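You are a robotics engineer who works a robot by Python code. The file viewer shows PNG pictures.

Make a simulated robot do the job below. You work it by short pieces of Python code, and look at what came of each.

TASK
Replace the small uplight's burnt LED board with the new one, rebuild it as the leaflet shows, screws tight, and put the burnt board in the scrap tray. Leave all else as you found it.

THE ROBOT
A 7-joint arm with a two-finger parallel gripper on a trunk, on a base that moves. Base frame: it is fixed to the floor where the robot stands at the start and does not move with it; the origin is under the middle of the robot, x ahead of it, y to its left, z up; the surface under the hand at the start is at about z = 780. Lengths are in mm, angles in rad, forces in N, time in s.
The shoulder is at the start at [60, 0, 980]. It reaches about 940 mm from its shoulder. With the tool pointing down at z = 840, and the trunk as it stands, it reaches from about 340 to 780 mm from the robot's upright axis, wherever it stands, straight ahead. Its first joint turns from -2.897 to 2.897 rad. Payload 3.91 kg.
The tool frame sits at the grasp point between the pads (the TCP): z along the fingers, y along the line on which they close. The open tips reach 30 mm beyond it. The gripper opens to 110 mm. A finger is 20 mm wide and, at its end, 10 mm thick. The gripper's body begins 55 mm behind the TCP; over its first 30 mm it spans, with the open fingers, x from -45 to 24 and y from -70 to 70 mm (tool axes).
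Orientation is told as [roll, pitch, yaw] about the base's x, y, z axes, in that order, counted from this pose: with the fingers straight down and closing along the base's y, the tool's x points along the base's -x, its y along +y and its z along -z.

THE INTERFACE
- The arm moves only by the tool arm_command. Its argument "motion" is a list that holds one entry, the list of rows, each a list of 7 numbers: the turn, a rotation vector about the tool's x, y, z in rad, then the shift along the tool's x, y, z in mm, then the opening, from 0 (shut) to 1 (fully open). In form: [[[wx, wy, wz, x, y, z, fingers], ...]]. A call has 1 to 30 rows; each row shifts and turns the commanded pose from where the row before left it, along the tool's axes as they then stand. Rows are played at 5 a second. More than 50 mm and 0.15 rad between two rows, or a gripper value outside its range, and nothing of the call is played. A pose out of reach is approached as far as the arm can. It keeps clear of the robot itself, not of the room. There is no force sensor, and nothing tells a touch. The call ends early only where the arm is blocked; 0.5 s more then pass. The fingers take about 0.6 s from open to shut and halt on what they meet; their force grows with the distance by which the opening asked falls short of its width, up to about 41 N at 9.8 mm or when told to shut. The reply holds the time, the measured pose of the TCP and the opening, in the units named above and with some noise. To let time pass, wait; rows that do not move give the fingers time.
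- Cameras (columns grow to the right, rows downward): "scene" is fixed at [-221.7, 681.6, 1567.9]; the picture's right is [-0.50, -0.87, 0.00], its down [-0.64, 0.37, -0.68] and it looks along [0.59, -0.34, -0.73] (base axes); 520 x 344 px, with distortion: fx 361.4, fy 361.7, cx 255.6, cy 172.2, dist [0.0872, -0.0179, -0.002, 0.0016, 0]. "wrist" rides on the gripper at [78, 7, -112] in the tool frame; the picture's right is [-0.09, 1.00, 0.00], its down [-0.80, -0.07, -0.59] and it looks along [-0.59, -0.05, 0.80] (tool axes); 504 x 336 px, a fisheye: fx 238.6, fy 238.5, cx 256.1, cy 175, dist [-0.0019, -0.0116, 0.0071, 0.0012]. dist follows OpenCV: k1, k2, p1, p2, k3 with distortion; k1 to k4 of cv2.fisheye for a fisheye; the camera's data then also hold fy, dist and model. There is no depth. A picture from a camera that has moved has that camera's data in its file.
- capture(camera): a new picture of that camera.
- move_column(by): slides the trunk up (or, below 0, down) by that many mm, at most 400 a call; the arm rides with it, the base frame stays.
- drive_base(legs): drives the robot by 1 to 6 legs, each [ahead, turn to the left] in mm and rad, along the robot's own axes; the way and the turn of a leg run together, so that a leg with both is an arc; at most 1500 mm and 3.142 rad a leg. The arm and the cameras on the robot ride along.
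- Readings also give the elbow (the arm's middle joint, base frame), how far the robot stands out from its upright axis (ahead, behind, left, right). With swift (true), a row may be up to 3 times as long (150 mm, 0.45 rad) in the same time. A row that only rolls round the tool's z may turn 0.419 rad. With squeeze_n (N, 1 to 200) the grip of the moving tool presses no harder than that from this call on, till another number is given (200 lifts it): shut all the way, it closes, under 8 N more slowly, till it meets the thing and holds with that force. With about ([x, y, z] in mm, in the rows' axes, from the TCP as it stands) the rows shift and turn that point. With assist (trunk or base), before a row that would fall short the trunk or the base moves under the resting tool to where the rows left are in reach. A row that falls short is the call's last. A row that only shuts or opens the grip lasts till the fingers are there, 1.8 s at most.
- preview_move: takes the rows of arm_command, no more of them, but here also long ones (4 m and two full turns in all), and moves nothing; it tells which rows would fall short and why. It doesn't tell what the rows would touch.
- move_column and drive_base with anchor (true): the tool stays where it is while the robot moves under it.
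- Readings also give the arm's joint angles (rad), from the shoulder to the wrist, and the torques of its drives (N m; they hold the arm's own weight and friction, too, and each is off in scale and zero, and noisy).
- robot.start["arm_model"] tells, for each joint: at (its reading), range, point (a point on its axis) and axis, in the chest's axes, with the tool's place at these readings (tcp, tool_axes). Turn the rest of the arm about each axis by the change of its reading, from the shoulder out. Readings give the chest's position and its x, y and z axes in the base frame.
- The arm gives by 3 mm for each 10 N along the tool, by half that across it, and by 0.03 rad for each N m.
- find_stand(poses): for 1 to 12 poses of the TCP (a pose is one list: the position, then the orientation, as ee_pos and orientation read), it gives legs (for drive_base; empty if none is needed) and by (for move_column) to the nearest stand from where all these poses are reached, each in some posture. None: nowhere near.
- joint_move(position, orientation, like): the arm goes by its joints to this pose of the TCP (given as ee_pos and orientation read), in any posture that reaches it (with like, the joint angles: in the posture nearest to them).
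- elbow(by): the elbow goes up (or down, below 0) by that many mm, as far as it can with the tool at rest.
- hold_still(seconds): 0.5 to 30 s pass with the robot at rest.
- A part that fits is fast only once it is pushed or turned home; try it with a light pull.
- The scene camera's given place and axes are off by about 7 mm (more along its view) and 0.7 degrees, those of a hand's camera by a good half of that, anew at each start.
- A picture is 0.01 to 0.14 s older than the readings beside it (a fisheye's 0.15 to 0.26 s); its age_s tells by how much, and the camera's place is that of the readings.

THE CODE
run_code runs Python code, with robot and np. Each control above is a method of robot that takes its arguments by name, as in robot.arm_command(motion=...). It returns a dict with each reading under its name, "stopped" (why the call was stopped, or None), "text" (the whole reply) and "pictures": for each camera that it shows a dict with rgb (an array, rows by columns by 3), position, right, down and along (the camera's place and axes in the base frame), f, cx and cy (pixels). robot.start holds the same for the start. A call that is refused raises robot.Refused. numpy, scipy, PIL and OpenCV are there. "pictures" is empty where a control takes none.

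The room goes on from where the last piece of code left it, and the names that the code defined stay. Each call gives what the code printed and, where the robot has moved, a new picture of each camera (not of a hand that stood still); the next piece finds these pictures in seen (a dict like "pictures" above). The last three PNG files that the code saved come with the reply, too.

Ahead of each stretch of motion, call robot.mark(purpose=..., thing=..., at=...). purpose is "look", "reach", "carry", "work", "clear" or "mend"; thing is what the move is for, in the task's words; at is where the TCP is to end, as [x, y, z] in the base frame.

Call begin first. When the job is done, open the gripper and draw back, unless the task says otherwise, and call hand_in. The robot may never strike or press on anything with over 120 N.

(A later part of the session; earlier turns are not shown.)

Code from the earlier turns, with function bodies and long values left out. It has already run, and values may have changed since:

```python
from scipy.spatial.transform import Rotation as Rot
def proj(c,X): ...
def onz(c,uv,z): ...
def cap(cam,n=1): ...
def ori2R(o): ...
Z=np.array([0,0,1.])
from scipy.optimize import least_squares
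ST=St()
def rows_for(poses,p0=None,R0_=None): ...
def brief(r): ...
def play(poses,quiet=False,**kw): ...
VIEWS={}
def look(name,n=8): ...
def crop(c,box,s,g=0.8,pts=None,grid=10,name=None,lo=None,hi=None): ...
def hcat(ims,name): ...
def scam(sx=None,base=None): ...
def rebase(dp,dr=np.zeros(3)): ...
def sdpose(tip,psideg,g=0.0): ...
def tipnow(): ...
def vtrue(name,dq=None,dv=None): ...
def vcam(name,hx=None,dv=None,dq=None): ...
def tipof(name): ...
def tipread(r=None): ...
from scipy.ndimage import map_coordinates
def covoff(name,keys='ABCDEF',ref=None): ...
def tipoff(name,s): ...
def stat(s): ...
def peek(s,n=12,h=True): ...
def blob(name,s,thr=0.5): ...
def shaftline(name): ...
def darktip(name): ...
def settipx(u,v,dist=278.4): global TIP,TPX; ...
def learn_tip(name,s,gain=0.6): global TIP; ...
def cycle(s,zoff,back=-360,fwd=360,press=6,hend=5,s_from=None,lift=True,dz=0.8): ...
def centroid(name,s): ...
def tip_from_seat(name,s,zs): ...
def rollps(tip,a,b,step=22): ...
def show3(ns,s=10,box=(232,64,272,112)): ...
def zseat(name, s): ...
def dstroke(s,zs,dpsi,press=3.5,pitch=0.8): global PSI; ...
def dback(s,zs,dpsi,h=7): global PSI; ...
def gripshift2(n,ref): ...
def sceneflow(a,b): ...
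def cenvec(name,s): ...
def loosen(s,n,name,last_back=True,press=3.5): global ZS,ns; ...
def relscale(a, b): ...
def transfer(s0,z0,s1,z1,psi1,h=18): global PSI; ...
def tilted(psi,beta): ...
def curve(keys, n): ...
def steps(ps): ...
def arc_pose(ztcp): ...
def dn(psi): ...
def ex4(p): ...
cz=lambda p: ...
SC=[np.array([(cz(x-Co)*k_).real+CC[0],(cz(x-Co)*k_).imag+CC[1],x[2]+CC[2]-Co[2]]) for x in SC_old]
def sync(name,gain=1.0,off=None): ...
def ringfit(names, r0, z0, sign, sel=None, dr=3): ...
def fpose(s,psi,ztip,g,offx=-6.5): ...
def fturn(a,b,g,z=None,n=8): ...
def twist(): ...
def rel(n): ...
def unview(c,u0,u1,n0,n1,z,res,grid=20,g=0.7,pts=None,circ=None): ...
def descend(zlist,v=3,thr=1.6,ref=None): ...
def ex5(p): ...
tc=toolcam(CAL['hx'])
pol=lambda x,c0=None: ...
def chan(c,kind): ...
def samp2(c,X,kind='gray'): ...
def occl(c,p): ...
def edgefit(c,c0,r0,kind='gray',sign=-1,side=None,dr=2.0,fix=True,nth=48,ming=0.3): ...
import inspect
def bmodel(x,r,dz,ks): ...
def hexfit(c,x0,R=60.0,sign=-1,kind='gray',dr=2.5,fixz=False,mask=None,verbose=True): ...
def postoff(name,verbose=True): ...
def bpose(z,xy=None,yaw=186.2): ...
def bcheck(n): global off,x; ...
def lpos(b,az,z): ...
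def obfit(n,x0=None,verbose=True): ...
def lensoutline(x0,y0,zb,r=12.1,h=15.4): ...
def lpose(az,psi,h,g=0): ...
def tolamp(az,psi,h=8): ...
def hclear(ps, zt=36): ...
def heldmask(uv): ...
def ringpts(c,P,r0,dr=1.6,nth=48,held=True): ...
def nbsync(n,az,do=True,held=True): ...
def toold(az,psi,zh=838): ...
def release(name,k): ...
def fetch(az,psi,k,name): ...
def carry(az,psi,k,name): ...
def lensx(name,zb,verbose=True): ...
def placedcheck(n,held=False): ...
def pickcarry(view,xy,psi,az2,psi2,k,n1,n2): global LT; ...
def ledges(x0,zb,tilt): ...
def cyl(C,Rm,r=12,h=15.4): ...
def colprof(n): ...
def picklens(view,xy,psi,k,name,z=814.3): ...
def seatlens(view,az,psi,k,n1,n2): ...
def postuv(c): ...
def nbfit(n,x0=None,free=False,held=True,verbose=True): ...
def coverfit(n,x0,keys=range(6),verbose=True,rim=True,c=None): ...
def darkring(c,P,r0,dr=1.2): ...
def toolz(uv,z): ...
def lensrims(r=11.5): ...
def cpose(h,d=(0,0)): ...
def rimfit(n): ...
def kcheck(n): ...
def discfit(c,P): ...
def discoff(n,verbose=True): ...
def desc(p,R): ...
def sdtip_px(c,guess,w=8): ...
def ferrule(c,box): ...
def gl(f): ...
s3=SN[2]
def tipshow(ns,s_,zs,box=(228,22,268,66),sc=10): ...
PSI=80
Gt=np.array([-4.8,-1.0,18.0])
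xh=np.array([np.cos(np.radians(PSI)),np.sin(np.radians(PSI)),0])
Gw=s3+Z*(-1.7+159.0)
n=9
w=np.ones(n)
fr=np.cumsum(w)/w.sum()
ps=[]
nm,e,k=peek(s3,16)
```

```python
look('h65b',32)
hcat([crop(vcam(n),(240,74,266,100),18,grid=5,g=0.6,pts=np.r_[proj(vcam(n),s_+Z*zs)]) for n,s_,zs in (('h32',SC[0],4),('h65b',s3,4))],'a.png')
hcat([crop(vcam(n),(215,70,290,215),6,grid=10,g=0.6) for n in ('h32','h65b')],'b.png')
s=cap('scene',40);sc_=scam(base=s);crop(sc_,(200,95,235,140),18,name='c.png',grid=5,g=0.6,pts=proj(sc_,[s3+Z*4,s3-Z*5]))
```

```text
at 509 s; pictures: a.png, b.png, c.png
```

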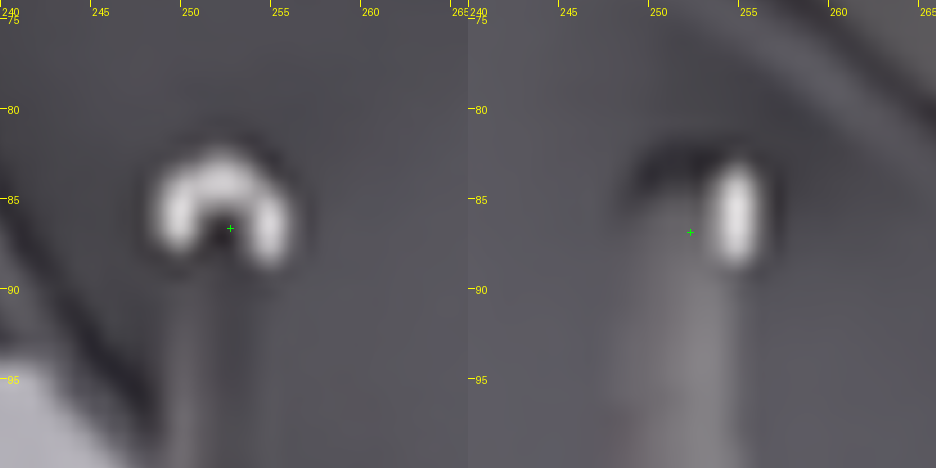

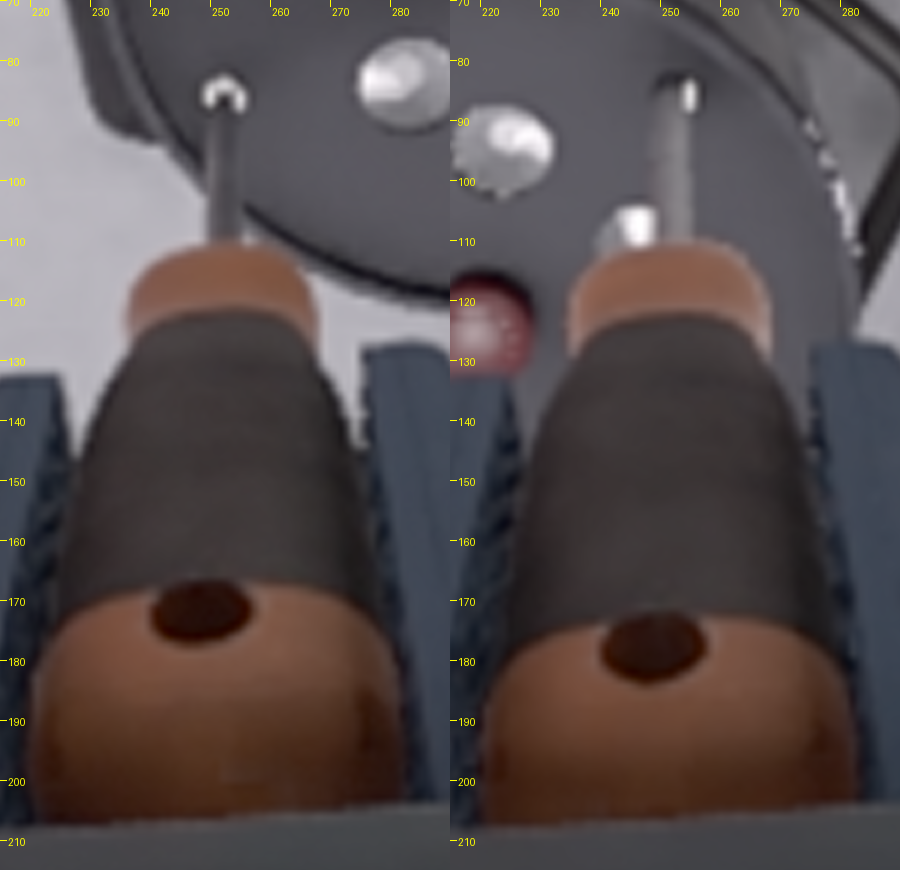

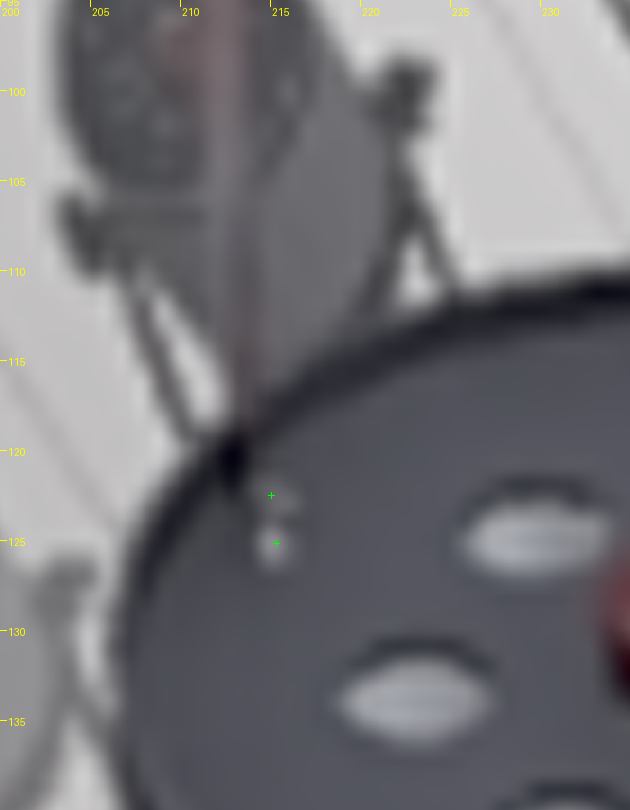

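```python
robot.mark(purpose='mend',thing='screwdriver',at=list(ST.p+[0,-4,5]))
play([(ST.p+[0,0,0.5],ST.R,0),(ST.p+[0,-1,4],ST.R,0),(ST.p+[0.4,-4.2,5],ST.R,0)],quiet=True,squeeze_n=200)
nm,e,k=peek(s3,32);print(nm,e,k,covoff(nm));stat(s3)
hcat([crop(vcam(n),(240,72,266,100),16,grid=5,g=0.6,pts=np.r_[proj(vcam(n),s_+Z*zs),proj(tc,[0,0,175])]) for n,s_,zs in (('h33',SC[0],4),(nm,s3,4))],'a.png')
s=cap('scene',40);sc_=scam(base=s);crop(sc_,(200,95,235,140),18,name='c.png',grid=5,g=0.6,pts=proj(sc_,[s3+Z*4,s3-Z*5,vtrue(nm)[0]+vtrue(nm)[1]@[4.5,-1.3,172]]))
```

```text
h66 [ 1.5  -2.17  2.69] 2 (array([-0.21,  0.16]), 2)
psi 80 tip [ 2.83 -2.32  3.02] tau [  0.04 -12.18  -0.16  -8.26   0.04   0.02  -0.02] q [ 0.17  0.15 -0.07  1.87  0.01  1.11  2.36] yawerr -5 31.5
at 511 s; pictures: scene, wrist, a.png, c.png
```

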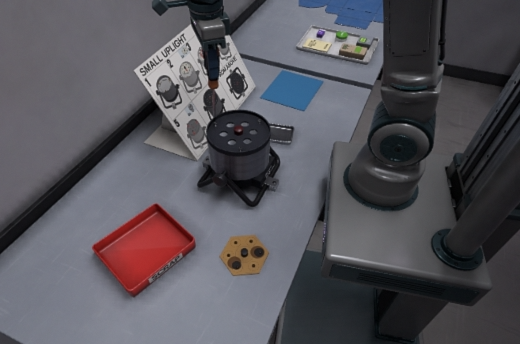

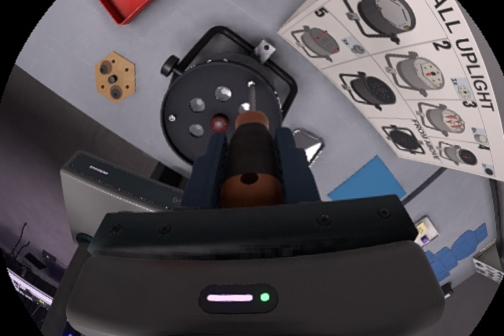

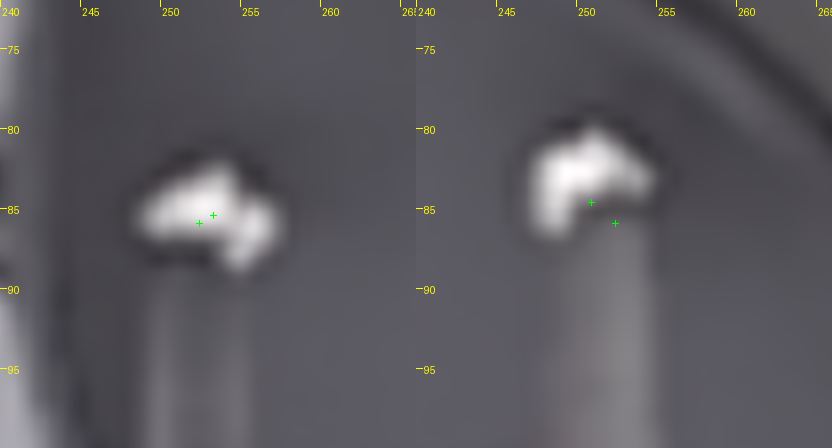

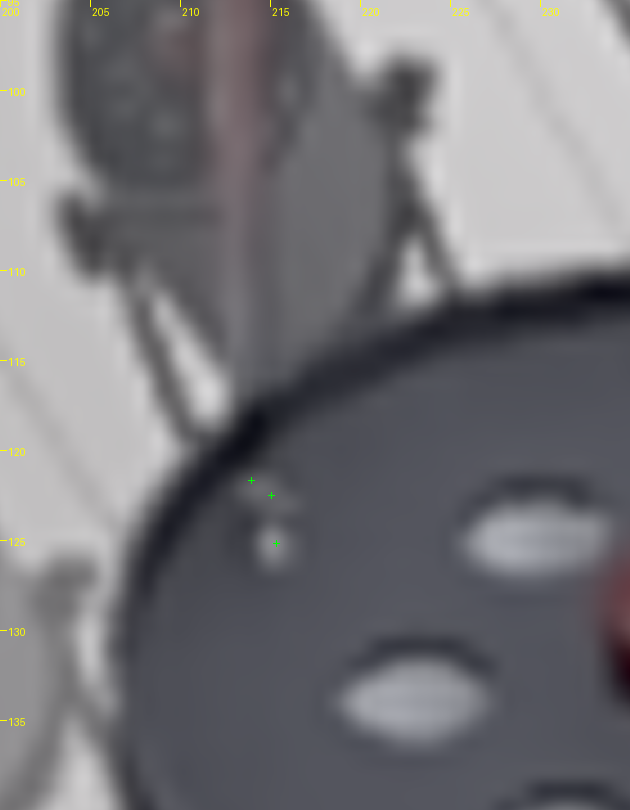

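```python
TIP=toolz([(251.6,83.3)],171.0)[0];print(TIP)
def headpx(n,guess,rad=3.3):
    # centre of the bright head from its outer edge on the side that the shaft doesn't hide
    c=VIEWS[n];a=chan(c,'gray');th=np.radians(np.arange(-200,21,10));rr=np.arange(1.8,5.6,0.05);cen=np.array(guess,float)
    for _ in range(3):
        P=[]
        for t_ in th:
            d_=np.array([np.cos(t_),np.sin(t_)]);Q=cen+rr[:,None]*d_;I=map_coordinates(a,[Q[:,1],Q[:,0]],order=3);G_=-np.gradient(I)
            if G_.max()>0.5: P.append(Q[G_.argmax()])
        P=np.array(P);s_=least_squares(lambda y: np.linalg.norm(P-y,axis=1)-rad,cen,loss='soft_l1',f_scale=0.2);cen=s_.x
    return cen,len(P),np.median(np.abs(s_.fun))
for n,g_ in (('h32',(252.3,86)),('h33',(253,85.8)),('h66',(250.7,83.5))): print(n,headpx(n,g_,3.6))
c=vcam('h66');hp=headpx('h66',(250.7,83.5),3.6)[0];H=onz(c,hp,s3[2]+3.8);print('head',H-s3,'tip-head',tipof('h66')-H,tipoff('h66',s3))
```

```text
[  4.52  -0.6  171.  ]
h32 (array([252.34,  86.57]), 23, np.float64(0.09457246652230156))
h33 (array([253.05,  86.52]), 23, np.float64(0.25303911913448607))
h66 (array([251.05,  84.25]), 22, np.float64(0.14923513458406235))
head [0.2  0.46 3.8 ] tip-head [1.31 2.06 4.4 ] (array([1.72, 2.37, 8.2 ]), 2)
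at 511 s; pictures: none, as the robot has not moved
```

```python
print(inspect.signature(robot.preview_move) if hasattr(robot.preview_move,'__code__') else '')
try:
    r=robot.preview_move(motion=[[[0,0,-0.4,0,0,0,0]]*3],about=[4.5,-0.6,171]);print(r['text'])
except Exception as ex: print('refused',ex)
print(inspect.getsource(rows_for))
print(gripshift2('h66','h33'),gripshift2('h66','h65b'))
```

```text
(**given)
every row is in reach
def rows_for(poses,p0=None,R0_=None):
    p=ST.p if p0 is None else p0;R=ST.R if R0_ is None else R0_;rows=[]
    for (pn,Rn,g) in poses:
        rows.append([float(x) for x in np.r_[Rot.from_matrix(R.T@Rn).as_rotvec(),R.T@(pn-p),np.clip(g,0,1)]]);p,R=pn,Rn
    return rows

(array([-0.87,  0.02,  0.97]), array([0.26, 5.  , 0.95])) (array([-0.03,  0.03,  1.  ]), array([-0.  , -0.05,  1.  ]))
at 511 s; pictures: scene, wrist
```

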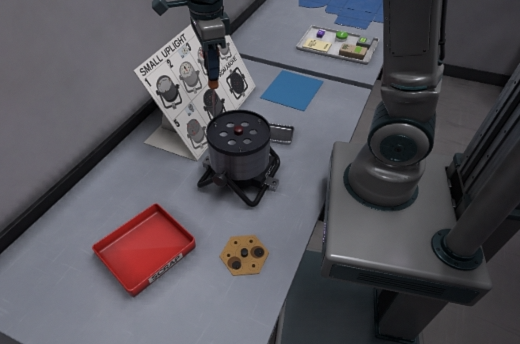

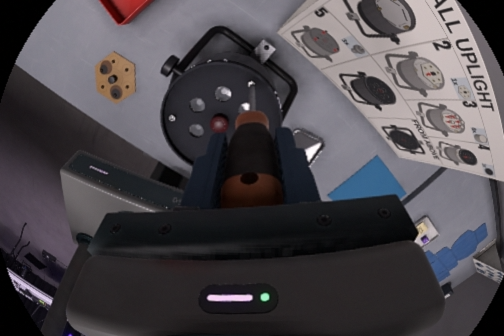

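```python
def tiperr(nm,s_,zh,verbose=True):
    c=vcam(nm);e,k=tipoff(nm,s_);o_,_=covoff(nm);hp,n_,mad=headpx(nm,proj(c,s_+np.r_[o_,zh])[0],3.6);H=onz(c,hp,s_[2]+zh);e2=tipof(nm)-H+Z*zh
    if verbose: print(nm,'by cover',e,k,'by head',e2,n_,round(mad,2),'px',hp)
    return (e+e2)/2 if (mad<0.35 and n_>=12 and np.linalg.norm(e-e2)<1.8) else e
e=tiperr('h66',s3,3.8);rebase((s3+e-tipnow())*np.array([0.85,0.85,1]));print(tipnow()-s3)
play([sdpose(s3+Z*6.8,PSI),sdpose(s3+Z*5.5,PSI)],quiet=True);nm,e,k=peek(s3,24);e=tiperr(nm,s3,3.8);stat(s3)
def tipshow(ns,s_,zs,box=(238,72,266,100),sc=12): hcat([crop(vcam(n),box,sc,grid=5,g=0.6,pts=np.r_[proj(tc,TIP)]) for n in ns],'a.png')
tipshow([nm],s3,3.8)
```

```text
h66 by cover [1.72 2.37 8.2 ] 2 by head [1.31 2.07 8.2 ] 22 0.15 px [251.04  84.25]
[1.48 2.27 8.2 ]
h67 by cover [0.61 0.32 6.69] 3 by head [0.32 0.16 6.69] 23 0.1 px [251.4   82.91]
psi 80 tip [-0.06  0.12  7.33] tau [  0.01 -12.06  -0.11  -7.95   0.07   0.01   0.05] q [ 0.17  0.15 -0.07  1.88  0.01  1.11  2.36] yawerr -5 31.5
at 512 s; pictures: scene, wrist, a.png
```

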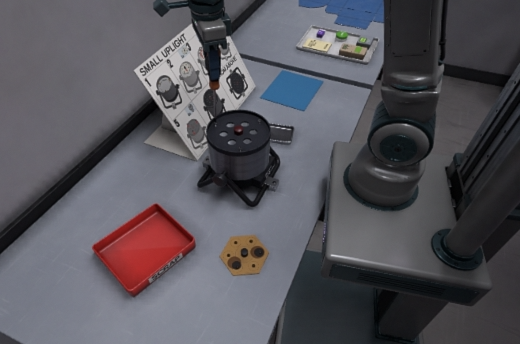

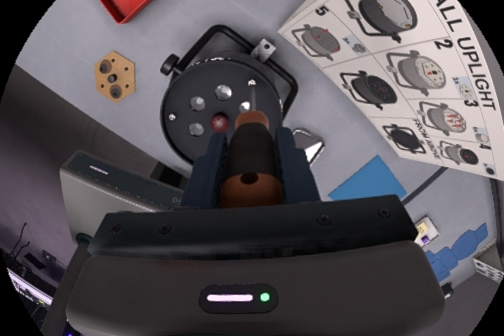

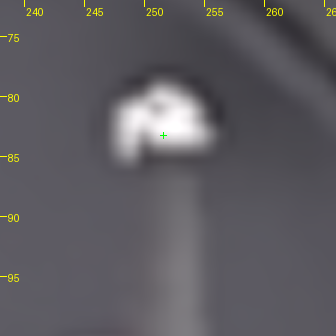

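```python
rebase(np.array([0.3,0.15,0.6]))
robot.mark(purpose='work',thing='screw',at=list(sdpose(s3+Z*1.5,PSI)[0]))
play([sdpose(s3+Z*z,a) for z,a in ((4,80),(1,80),(-1.5,78),(-2,72),(-2,66))],quiet=True);PSI=66;nm,e,k=peek(s3,24);e=tiperr(nm,s3,3.8);stat(s3);tipshow([nm],s3,3.8);print(gripshift2(nm,'h66'))
```

```text
h68 by cover [0.02 0.12 2.59] 2 by head [ 0.34 -0.    2.59] 20 0.06 px [251.34  83.68]
psi 66 tip [-0.1  -1.2   2.63] tau [-0.05 -6.75  0.14 -3.93  0.05  0.1   0.07] q [ 0.14  0.15 -0.1   1.89  0.01  1.1   2.61] yawerr -2 31.5
(array([-0.14,  0.02,  0.93]), array([-0.03, -0.04,  1.  ]))
at 514 s; pictures: scene, wrist, a.png
```

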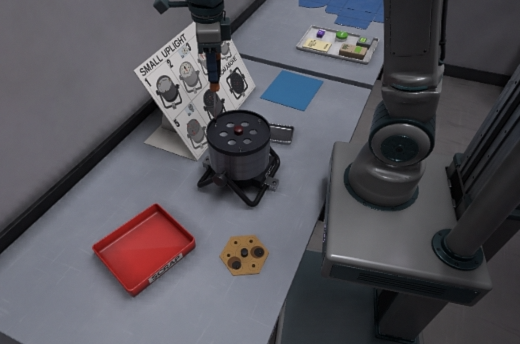

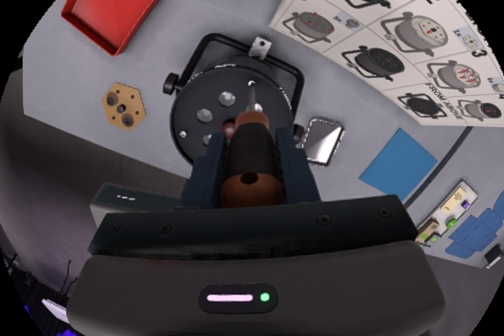

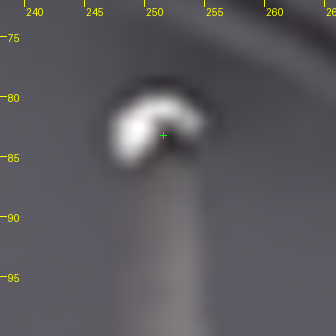

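```python
xh=ST.R[:,0];yh=ST.R[:,1];p0=ST.p.copy()
play([(p0+xh*d_-yh*0.06*d_,ST.R,0) for d_ in (0,2,4.5,6.5,7.5)],quiet=True,squeeze_n=20);nm,e,k=peek(s3,24);c=vcam(nm)
o_,_=covoff(nm);print(headpx(nm,proj(c,s3+np.r_[o_,3.8])[0],3.6),tip_from_seat(nm,s3,1.7));stat(s3);print(gripshift2(nm,'h66'))
tipshow([nm],s3,3.8)
```

```text
(array([252.18,  88.54]), 18, np.float64(0.4739954362765799)) [ -1.04  -0.51 172.38]
psi 66 tip [2.22 4.68 2.91] tau [-0.03 -7.5  -0.17 -4.72 -0.02 -0.32  0.07] q [ 0.14  0.17 -0.09  1.87  0.01  1.11  2.61] yawerr 0 31.6
(array([0.03, 1.83, 0.92]), array([-0.09, -1.69,  0.99]))
at 516 s; pictures: scene, wrist, a.png
```

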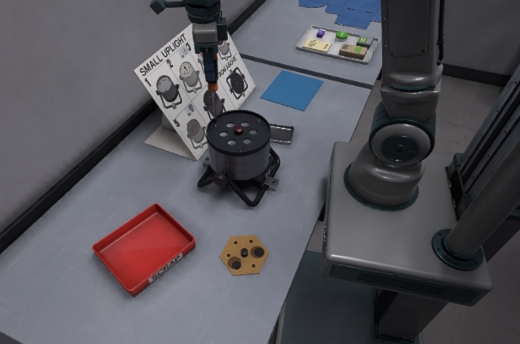

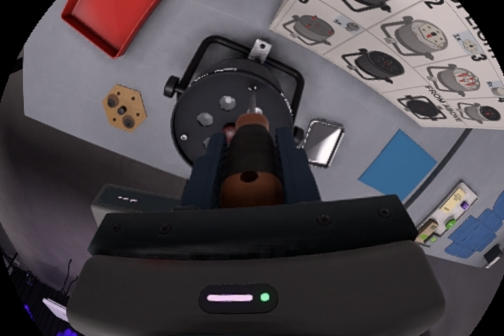

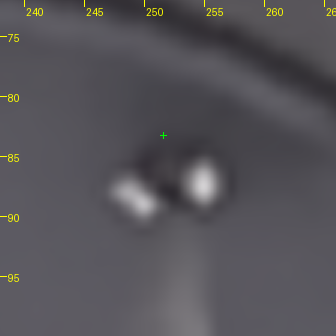

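```python
TIP=np.array([0,0,172.3]);AXS=np.array([0,0,1.])
print(tipnow()-s3)
t_=tipnow()
ps=[sdpose(t_+(s3+Z*(-2.5)-t_)*np.array([0.4,0.4,0]),PSI),sdpose(s3+Z*(-1.5)+xh*0.8,PSI),sdpose(s3+Z*3,PSI),sdpose(s3+Z*8.5,PSI)]+rollps(s3+Z*8.5,PSI,420)
steps(ps);play(ps,quiet=True,squeeze_n=200);PSI=420
nm,e,k=peek(s3,24);e=tiperr(nm,s3,3.7);stat(s3);print(gripshift2(nm,'h66'),gripshift2(nm,'h50'))
hcat([crop(vcam(n),(238,72,266,100),14,grid=5,g=0.6,pts=proj(tc,[0,0,172.3])) for n in ('h58',nm)],'a.png')
```

```text
[ 1.35  2.66 -3.3 ]
max turn 0.381 max shift 5.5 21
h70 by cover [-0.98 -0.94  8.88] 2 by head [-0.65 -0.85  8.88] 23 0.2 px [252.53  84.62]
psi 420 tip [-1.48 -0.35  8.22] tau [  0.32 -10.1    4.41  -6.85   0.07  -0.05   0.02] q [ 1.34  0.54  1.49  1.86 -0.56  1.27 -3.02] yawerr -1 31.4
(array([0.7 , 4.31, 0.9 ]), array([-0.29,  1.83,  0.99])) (array([-0.93,  4.46,  0.9 ]), array([1.2 , 5.  , 0.86]))
at 521 s; pictures: scene, wrist, a.png
```

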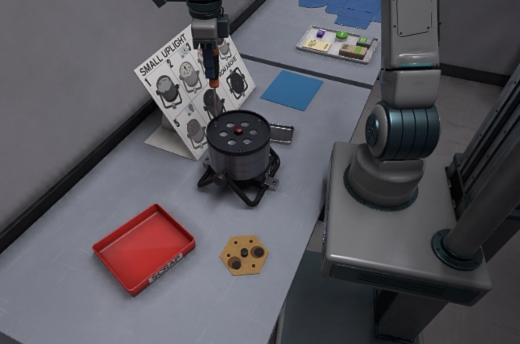

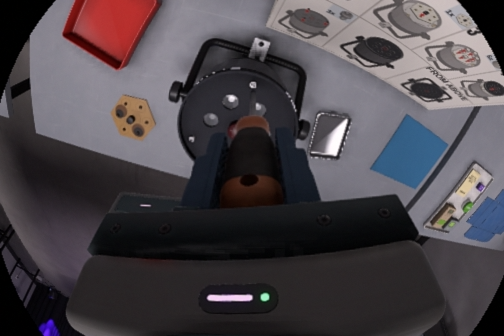

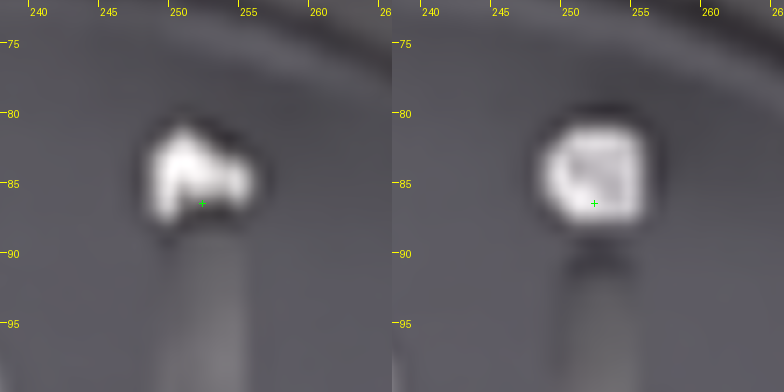

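```python
TIP=toolz([(252.5,89.1)],168.6)[0];print(TIP)
e=tiperr('h70',s3,3.7)
s=cap('scene',40);sc_=scam(base=s);crop(sc_,(200,95,235,140),18,name='c.png',grid=5,g=0.6,pts=proj(sc_,[s3+Z*3.7,tipof('h70')]))
crop(vcam('h70'),(200,70,305,215),6,name='a.png',grid=10,g=0.6)
```

```text
[ -2.25  -0.12 168.6 ]
h70 by cover [-2.2  -2.84 12.58] 2 by head [-1.88 -2.75 12.58] 23 0.2 px [252.53  84.62]
at 521 s; pictures: c.png, a.png
```

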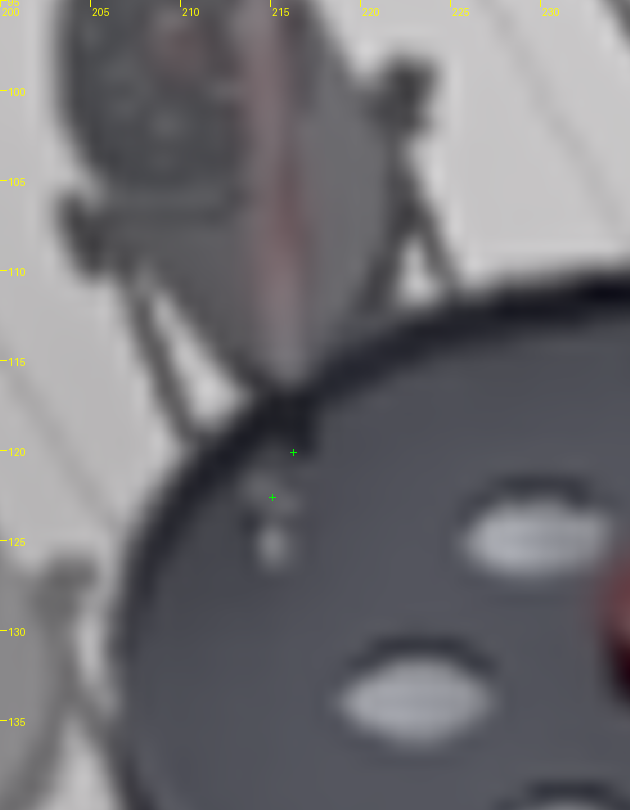

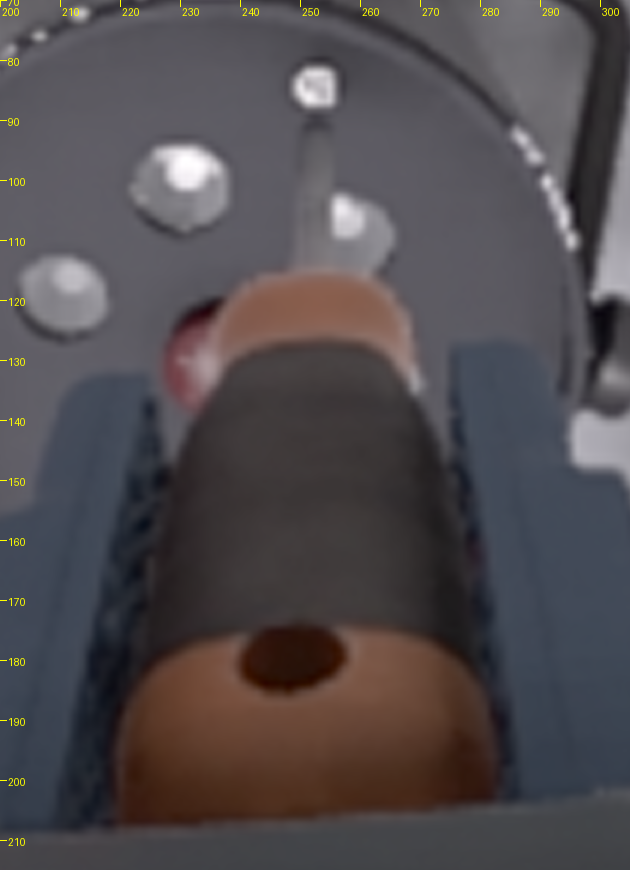

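```python
def playab(poses):
    for i in range(0,len(poses),30):
        ch=poses[i:i+30]
        rows=rows_for([(p_+R_@TIP,R_,g_) for p_,R_,g_ in ch],ST.p+ST.R@TIP,ST.R)
        rows=[[0.0 if abs(v)<1e-9 else v for v in r_] for r_ in rows]
        r=robot.arm_command(motion=[rows],about=[float(v) for v in TIP])
        ST.p,ST.R,ST.g=np.array(ch[-1][0],float),np.array(ch[-1][1]),ch[-1][2];ST.r=r
        ST.log.append((ST.p.copy(),ST.R.copy(),{k:v for k,v in r.items() if k!='pictures'}))
        if r['stopped']:
            print(r['text']);brief(r);raise RuntimeError('stopped: '+str(r['stopped']))
    return r
rebase((s3+e-tipnow())*np.array([0.85,0.85,0.8]));print(tipnow()-s3)
playab([sdpose(s3+Z*9.5,PSI),sdpose(s3+Z*6.5,PSI)]);nm,e,k=peek(s3,24);e=tiperr(nm,s3,3.7);stat(s3);tipshow([nm],s3,3.7)
```

```text
[-1.92 -2.66 12.5 ]
h71 by cover [ 0.29 -0.68  6.58] 2 by head [ 0.47 -0.33  6.58] 23 0.81 px [252.05  88.47]
psi 420 tip [-0.3  -0.85  6.52] tau [  0.19 -10.99   5.3   -6.94   0.02  -0.04   0.03] q [ 1.33  0.6   1.51  1.86 -0.62  1.29 -2.96] yawerr -1 31.4
at 523 s; pictures: scene, wrist, a.png
```

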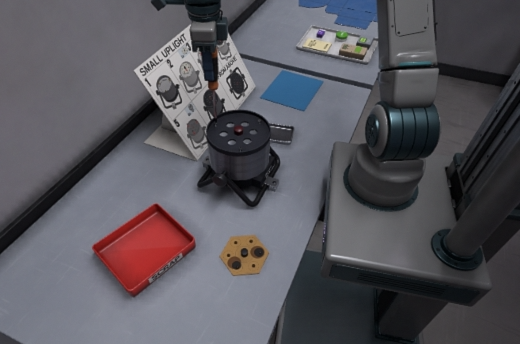

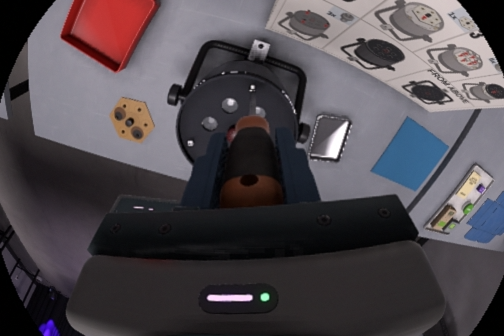

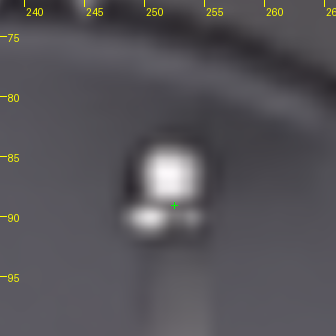

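```python
TIP=toolz([(252.5,89.4)],168.6)[0];print(TIP,tipnow()-s3)
e=tiperr(nm,s3,3.7);rebase((s3+e-tipnow())*np.array([0.7,0.7,0.5]))
playab([sdpose(s3+Z*z,a) for z,a in ((4.5,420),(1.5,420),(-1.5,418),(-1.8,410),(-1.8,402))]);PSI=402
nm,e,k=peek(s3,24);e=tiperr(nm,s3,3.7);stat(s3);tipshow([nm],s3,3.7);print(gripshift2(nm,'h70'),tip_from_seat(nm,s3,1.7))
```

```text
[ -2.63  -0.16 168.6 ] [-0.22 -0.31  6.5 ]
h71 by cover [ 0.07 -0.99  6.58] 2 by head [ 0.25 -0.64  6.58] 23 0.81 px [252.05  88.47]
h72 by cover [0.38 0.36 0.96] 2 by head [1.44 0.88 0.96] 23 0.32 px [252.38  91.35]
psi 402 tip [ 1.16 -0.64  0.82] tau [-0.18 -8.89  3.34 -3.41  0.19 -0.18  0.04] q [ 1.31  0.63  1.52  1.87 -0.67  1.31 -2.61] yawerr -2 31.4
(array([0.93, 0.1 , 0.93]), array([ 0.06, -0.01,  1.  ])) [ -3.16  -0.14 167.86]
at 525 s; pictures: scene, wrist, a.png
```

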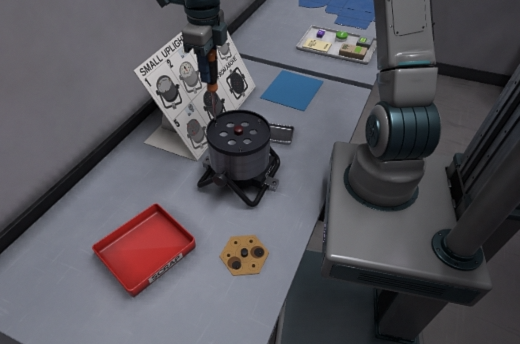

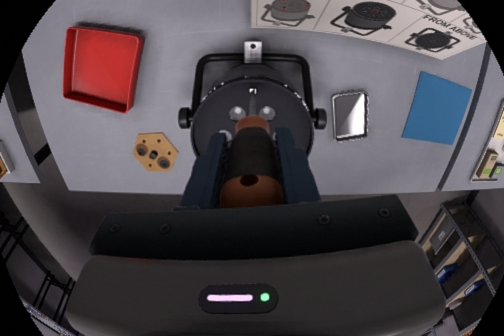

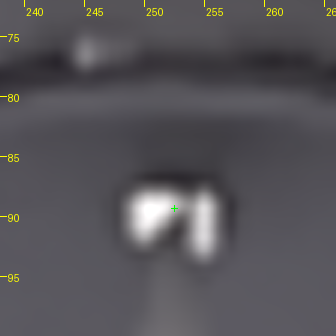

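```python
TIP=np.array([-3.1,-0.15,167.9]);print(tipnow()-s3)
ZS=1.65;zc=ZS-3.5-0.3
ps=[sdpose(s3+Z*zc,PSI)]+rollps(s3+Z*zc,PSI,60)
FAST=True
try: playab(ps)
except robot.Refused as ex:
    print('refused',ex);FAST=False
if FAST:
    PSI=60;nm,e,k=peek(s3,24);e=tiperr(nm,s3,3.0);stat(s3);tipshow([nm],s3,3.0);print(gripshift2(nm,'h72'),'zseat',zseat(nm,s3))
```

```text
[-0.34 -0.32 -1.1 ]
h73 by cover [0.32 0.36 2.18] 2 by head [1.63 1.41 2.18] 23 0.35 px [252.1   91.76]
psi 60 tip [-0.02 -1.31  2.62] tau [-0.14 -7.42  0.74 -4.17  0.38  0.1  -0.04] q [ 0.61  0.18  0.45  1.88 -0.1   1.09  2.83] yawerr 2 31.4
(array([-0.06, -0.25,  0.99]), array([-0.04,  0.21,  0.99])) zseat 2.2910261576308812
at 529 s; pictures: scene, wrist, a.png
```

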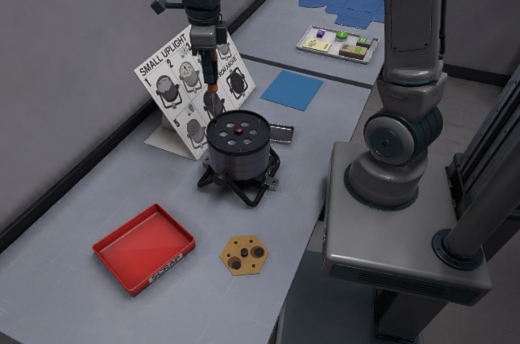

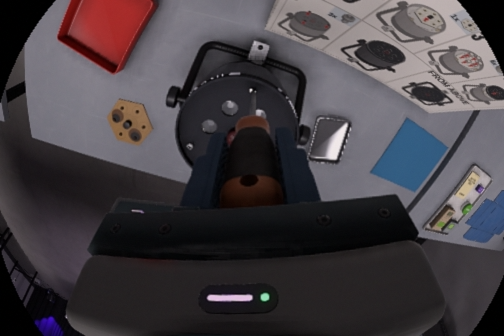

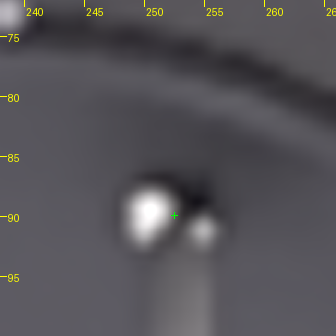

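```python
REF='h73';ZLOG={'s3':[2.29]}
def back(s_,zs,hi,h=6.5):
    global PSI
    playab([sdpose(s_+Z*(zs+1.5),PSI),sdpose(s_+Z*(zs+h),PSI)]+rollps(s_+Z*(zs+h),PSI,hi));PSI=hi
    nm,e,k=peek(s_,16);e=tiperr(nm,s_,zs+2);return nm,e
def drive(s_,zs,lo,e,press=3.5,gain=0.7):
    global PSI
    rebase((s_+e-tipnow())*np.array([gain,gain,0.4]))
    zc=zs-press-0.4*(PSI-lo)/360
    playab([sdpose(s_+Z*(zs+3),PSI),sdpose(s_+Z*(zs-0.3),PSI),sdpose(s_+Z*zc,PSI)]+rollps(s_+Z*zc,PSI,lo));PSI=lo
    nm,e,k=peek(s_,16);e=tiperr(nm,s_,zs+1.2);stat(s_);z=zseat(nm,s_);print('grip',gripshift2(nm,REF),'zseat %.2f'%z,'vis %.2f'%e[2]);return nm,e,z
n1,e=back(s3,1.5,420)
assert np.hypot(*e[:2])<2.2
n2,e,z=drive(s3,1.2,60,e);ZLOG['s3'].append(z);tipshow([n1,n2],s3,0)
```

```text
h74 by cover [0.29 0.04 8.27] 2 by head [0.27 0.44 8.27] 23 0.14 px [252.58  89.27]
h75 by cover [0.24 0.3  1.4 ] 2 by head [1.9 1.9 1.4] 22 0.23 px [252.15  92.24]
psi 60 tip [1.14 0.79 1.83] tau [ 0.18 -7.91  0.2  -4.96 -0.09 -0.49 -0.01] q [ 0.57  0.2   0.4   1.87 -0.08  1.1   2.81] yawerr -1 31.4
grip (array([ 0.07, -0.09,  1.  ]), array([-0.07, -0.  ,  1.  ])) zseat 1.51 vis 1.40
at 539 s; pictures: scene, wrist, a.png
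```

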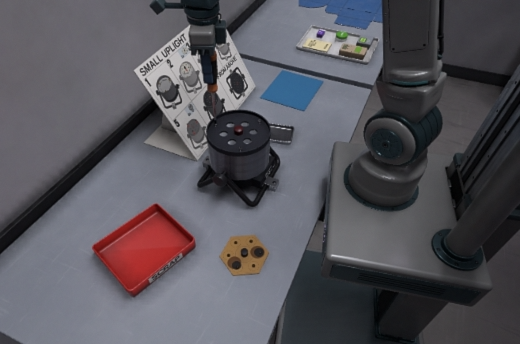

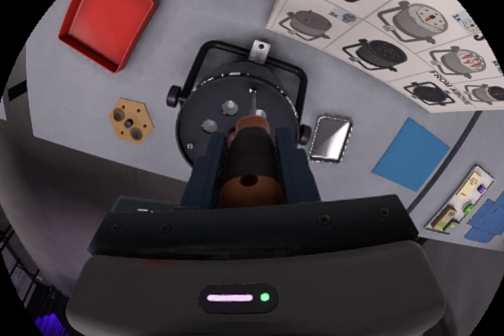

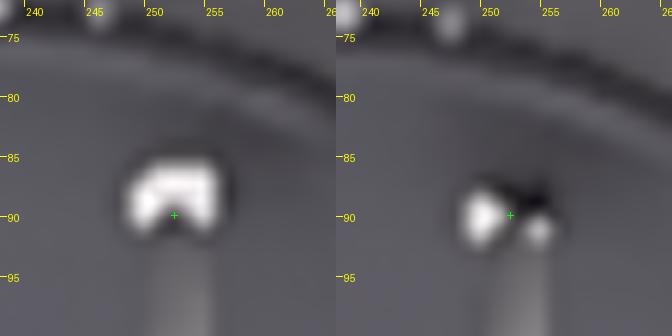

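```python
ns=[]
for zs in (1.4,0.6):
    n1,e=back(s3,zs,420)
    assert np.hypot(*e[:2])<2.2
    n2,e,z=drive(s3,zs-0.2,60,e);ZLOG['s3'].append(z);ns+=[n1,n2]
tipshow(ns,s3,0,sc=9);print(ZLOG)
```

```text
h76 by cover [0.03 0.59 8.1 ] 2 by head [-0.88  0.46  8.1 ] 23 0.15 px [253.38  88.77]
h77 by cover [-0.5  -0.01 -0.19] 2 by head [ 0.13 -0.08 -0.19] 23 0.1 px [252.39  90.52]
psi 60 tip [-0.17 -0.26  0.02] tau [ 0.27 -8.97  0.   -5.51 -0.2  -0.11  0.02] q [ 0.59  0.19  0.41  1.87 -0.09  1.1   2.81] yawerr -1 31.4
grip (array([ 0.24, -0.15,  1.  ]), array([-0.07,  0.  ,  1.  ])) zseat -0.15 vis -0.19
h78 by cover [-0.46 -1.31  7.04] 2 by head [-0.81 -1.24  7.04] 23 0.1 px [252.5   87.78]
h79 by cover [-0.22  0.15 -0.66] 2 by head [-0.14  0.68 -0.66] 22 0.17 px [252.95  90.82]
psi 60 tip [-0.38  0.35 -1.07] tau [ 0.29 -8.82  0.28 -5.71 -0.14 -0.35  0.03] q [ 0.61  0.2   0.45  1.87 -0.1   1.1   2.82] yawerr 3 31.4
grip (array([ 0.31, -0.18,  1.  ]), array([-0.14,  0.02,  1.  ])) zseat -0.84 vis -0.66
{'s3': [2.29, np.float64(1.511621063210555), np.float64(-0.14949980841254273), np.float64(-0.8355891836687306)]}
at 560 s; pictures: scene, wrist, a.png
```

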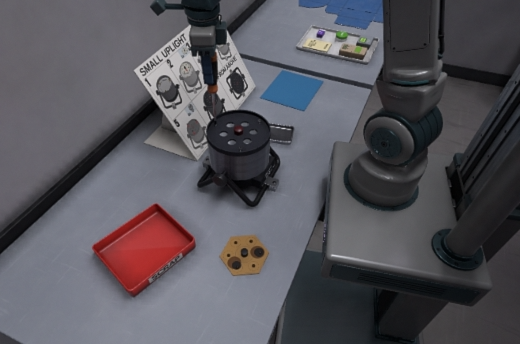

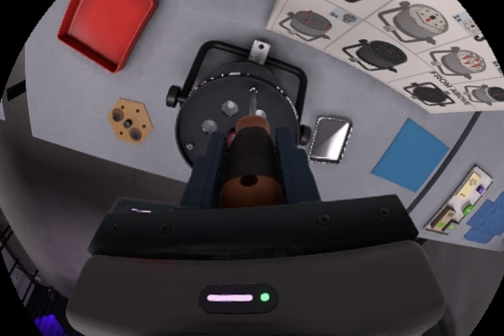

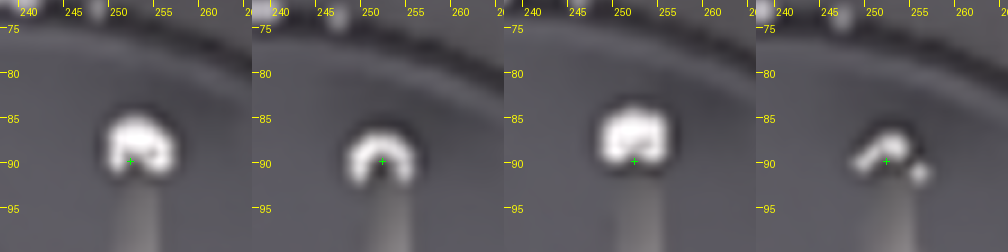

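```python
for i in list(range(12,20))+list(range(27,45)):
    p,R,r=ST.log[i];print(i,r['clock'],desc(p,R),'tau7',r['joint torques'][6],'tau5',r['joint torques'][4],'yawerr',round(1000*Rot.from_matrix(ori2R(r['orientation'])@R.T).as_rotvec()[2]))
print(ST.r['text'])
```

```text
12 29.3 p [ 364.6  403.4 1118.4] psi 66 tilt 68.4 tau7 0.01 tau5 -0.11 yawerr 4
13 29.7 p [ 364.6  403.4 1115.4] psi 66 tilt 68.4 tau7 0.02 tau5 0.05 yawerr 5
14 30.2 p [ 364.6  403.4 1115.4] psi 66 tilt 68.4 tau7 0.07 tau5 -0.29 yawerr 6
15 31.2 p [ 359.4  404.6 1115.4] psi 90 tilt 68.4 tau7 -0.04 tau5 0.3 yawerr 1
16 32.2 p [ 354.3  403.6 1115.4] psi 114 tilt 68.4 tau7 -0.03 tau5 0.4 yawerr 4
17 33.2 p [ 350.   400.6 1115.4] psi 138 tilt 68.4 tau7 -0.03 tau5 0.43 yawerr 0
18 34.3 p [ 347.3  396.1 1115.4] psi 162 tilt 68.4 tau7 0.07 tau5 0.31 yawerr 6
19 34.8 p [ 347.3  396.1 1115.4] psi 162 tilt 68.4 tau7 0.01 tau5 0.37 yawerr 4
27 45.6 p [ 370.7  396.5 1119. ] psi 26 tilt 68.4 tau7 0.0 tau5 0.48 yawerr -1
28 46.2 p [ 370.7  396.5 1115. ] psi 26 tilt 68.4 tau7 0.01 tau5 -0.24 yawerr -1
29 46.7 p [ 370.7  396.5 1115. ] psi 26 tilt 68.4 tau7 0.0 tau5 -0.24 yawerr -1
30 47.6 p [ 369.1  399.3 1115. ] psi 41 tilt 68.4 tau7 -0.03 tau5 -0.02 yawerr 2
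31 48.3 p [ 366.9  401.5 1115. ] psi 56 tilt 68.4 tau7 -0.06 tau5 -0.03 yawerr 1
32 49.1 p [ 364.1  403.1 1115. ] psi 71 tilt 68.4 tau7 0.01 tau5 -0.11 yawerr 1
33 49.6 p [ 364.1  403.1 1115. ] psi 71 tilt 68.4 tau7 -0.01 tau5 0.02 yawerr 2
34 50.6 p [ 360.   404.  1112.5] psi 91 tilt 68.4 tau7 -0.03 tau5 -0.08 yawerr 1
35 51.1 p [ 360.   404.  1112.5] psi 91 tilt 68.4 tau7 -0.05 tau5 0.2 yawerr 1
36 55.9 p [ 362.1  380.1 1128.5] psi 288 tilt 68.4 tau7 -0.02 tau5 0.42 yawerr 5
37 61.1 p [ 359.7  403.9 1125.5] psi 91 tilt 68.4 tau7 -0.04 tau5 -0.2 yawerr -2
38 61.6 p [ 359.7  403.9 1125.5] psi 91 tilt 68.4 tau7 -0.04 tau5 -0.24 yawerr 0
39 62.7 p [ 359.7  403.9 1113.5] psi 91 tilt 68.4 tau7 0.06 tau5 0.25 yawerr 1
40 63.2 p [ 359.7  403.9 1113.5] psi 91 tilt 68.4 tau7 0.03 tau5 0.31 yawerr 0
41 68.2 p [ 358.6  379.7 1113.5] psi 271 tilt 68.4 tau7 0.0 tau5 -0.49 yawerr -5
42 68.7 p [ 358.6  379.7 1113.5] psi 271 tilt 68.4 tau7 -0.04 tau5 -0.45 yawerr -6
43 73.5 p [ 359.7  403.9 1113.5] psi 91 tilt 68.4 tau7 -0.04 tau5 -0.25 yawerr -2
44 74.0 p [ 359.7  403.9 1113.5] psi 91 tilt 68.4 tau7 0.0 tau5 -0.15 yawerr -3
clock: 559.6
ee_pos: [475.7, 408.5, 1113.8]
orientation: [-0.001, -0.003, -2.091]
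opening: 31.4
joint angles: [0.613, 0.195, 0.447, 1.874, -0.096, 1.096, 2.822]
joint torques: [0.29, -8.82, 0.28, -5.71, -0.14, -0.35, 0.03]
elbow: [228.2, 190.7, 1444.5]
trunk travel left (down, up): [-525.0, 85.0]
robot x, y, heading: [88.1, 105.8, 0.854]
stands out: [583.0, 259.0, 268.0, 258.0]
chest position: [89.7, 105.1, 1081.6]
chest axes: [[0.6529, 0.7574, 0.0005], [-0.7574, 0.6529, -0.0002], [-0.0004, -0.0002, 1.0]]
at 560 s; pictures: none, as the robot has not moved
```

```python
def feel(s_,zc,targets,thr=0.16):
    global PSI
    for a in targets:
        playab(rollps(s_+Z*zc,PSI,a));PSI=a;r=ST.r;ye=1000*Rot.from_matrix(ori2R(r['orientation'])@ST.R.T).as_rotvec()[2]
        print('psi',a,'tau7',r['joint torques'][6],'yawerr %.0f'%ye,'tip',tipread()-s_,'q7',r['joint angles'][6],'open',r['opening'])
        if abs(r['joint torques'][6])>thr: return True
    return False
n1,e=back(s3,-0.9,420);assert np.hypot(*e[:2])<2.2
rebase((s3+e-tipnow())*np.array([0.7,0.7,0.4]));zs=-1.1;zc=zs-4.0
playab([sdpose(s3+Z*(zs+3),PSI),sdpose(s3+Z*(zs-0.3),PSI),sdpose(s3+Z*zc,PSI)])
hit=feel(s3,zc,[310,260,210,160,110,60])
nm,e,k=peek(s3,16);e=tiperr(nm,s3,0.3);stat(s3);print(hit,'grip',gripshift2(nm,REF),'zseat %.2f'%zseat(nm,s3));tipshow([n1,nm],s3,0)
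```

```text
h80 by cover [0.22 0.97 4.6 ] 2 by head [0.2  1.03 4.6 ] 23 0.14 px [252.91  89.88]
psi 310 tau7 0.0 yawerr 4 tip [ 0.62 -0.19 -0.6 ] q7 -1.325 open 31.4
psi 260 tau7 0.0 yawerr 6 tip [-0.01  0.06 -0.4 ] q7 -0.541 open 31.4
psi 210 tau7 -0.03 yawerr 1 tip [-0.24 -0.13  0.83] q7 0.265 open 31.4
psi 160 tau7 0.08 yawerr 4 tip [ 0.14 -0.44 -1.28] q7 1.122 open 31.4
psi 110 tau7 0.44 yawerr 13 tip [ 0.35 -1.05 -2.07] q7 1.955 open 31.4
h81 by cover [-0.24 -0.4  -1.33] 3 by head [-0.45 -0.3  -1.33] 23 0.1 px [252.95  90.16]
psi 110 tip [ 0.41 -0.97 -2.08] tau [ 0.53 -7.97 -0.08 -4.63  0.14 -0.53  0.33] q [ 0.67  0.2   0.51  1.88 -0.11  1.1   1.96] yawerr 10 31.4
True grip (array([-0.2 , -0.35,  0.98]), array([-0.15, -0.14,  0.99])) zseat -1.61
at 572 s; pictures: scene, wrist, a.png
```

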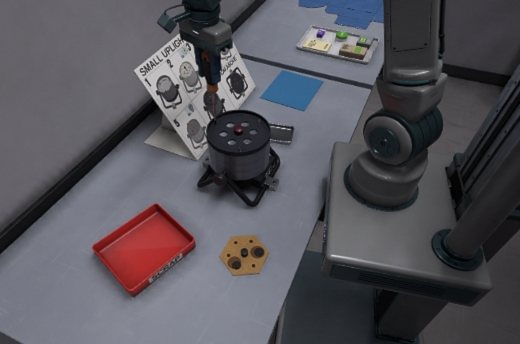

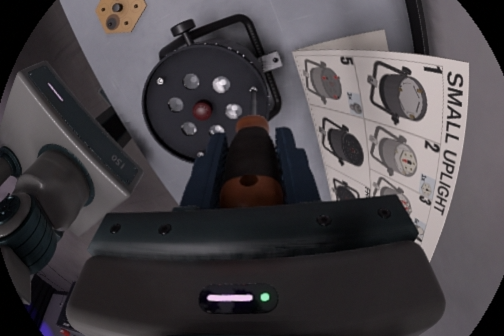

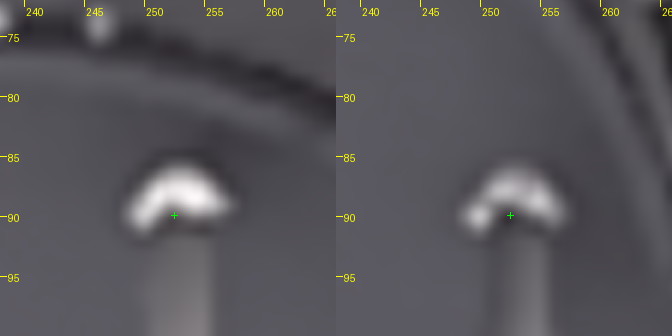

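```python
zc=-5.6
playab([sdpose(s3+Z*zc,PSI)])
feel(s3,zc,[101],thr=9)
nm,e,k=peek(s3,16);e=tiperr(nm,s3,0.3);stat(s3);print('grip',gripshift2(nm,REF),'zseat %.2f'%zseat(nm,s3))
hcat([crop(vcam(n),(238,72,266,100),12,grid=5,g=0.6) for n in ('h81',nm)]+[crop(vcam(n),(225,160,275,202),8,grid=10,g=0.6) for n in (nm,)],'a.png')
```

```text
psi 101 tau7 0.53 yawerr 20 tip [ 0.84 -1.2  -2.07] q7 2.1 open 31.4
h82 by cover [-0.36 -0.46 -1.86] 5 by head [-0.5  -0.43 -1.86] 20 0.1 px [252.99  90.13]
psi 101 tip [ 0.17 -1.37 -2.16] tau [ 0.65 -7.93 -0.05 -5.05  0.31 -0.22  0.41] q [ 0.64  0.2   0.48  1.88 -0.1   1.1   2.1 ] yawerr 17 31.4
grip (array([ 0.24, -0.23,  0.98]), array([-0.2 , -0.16,  0.99])) zseat -1.96
at 574 s; pictures: scene, wrist, a.png
```

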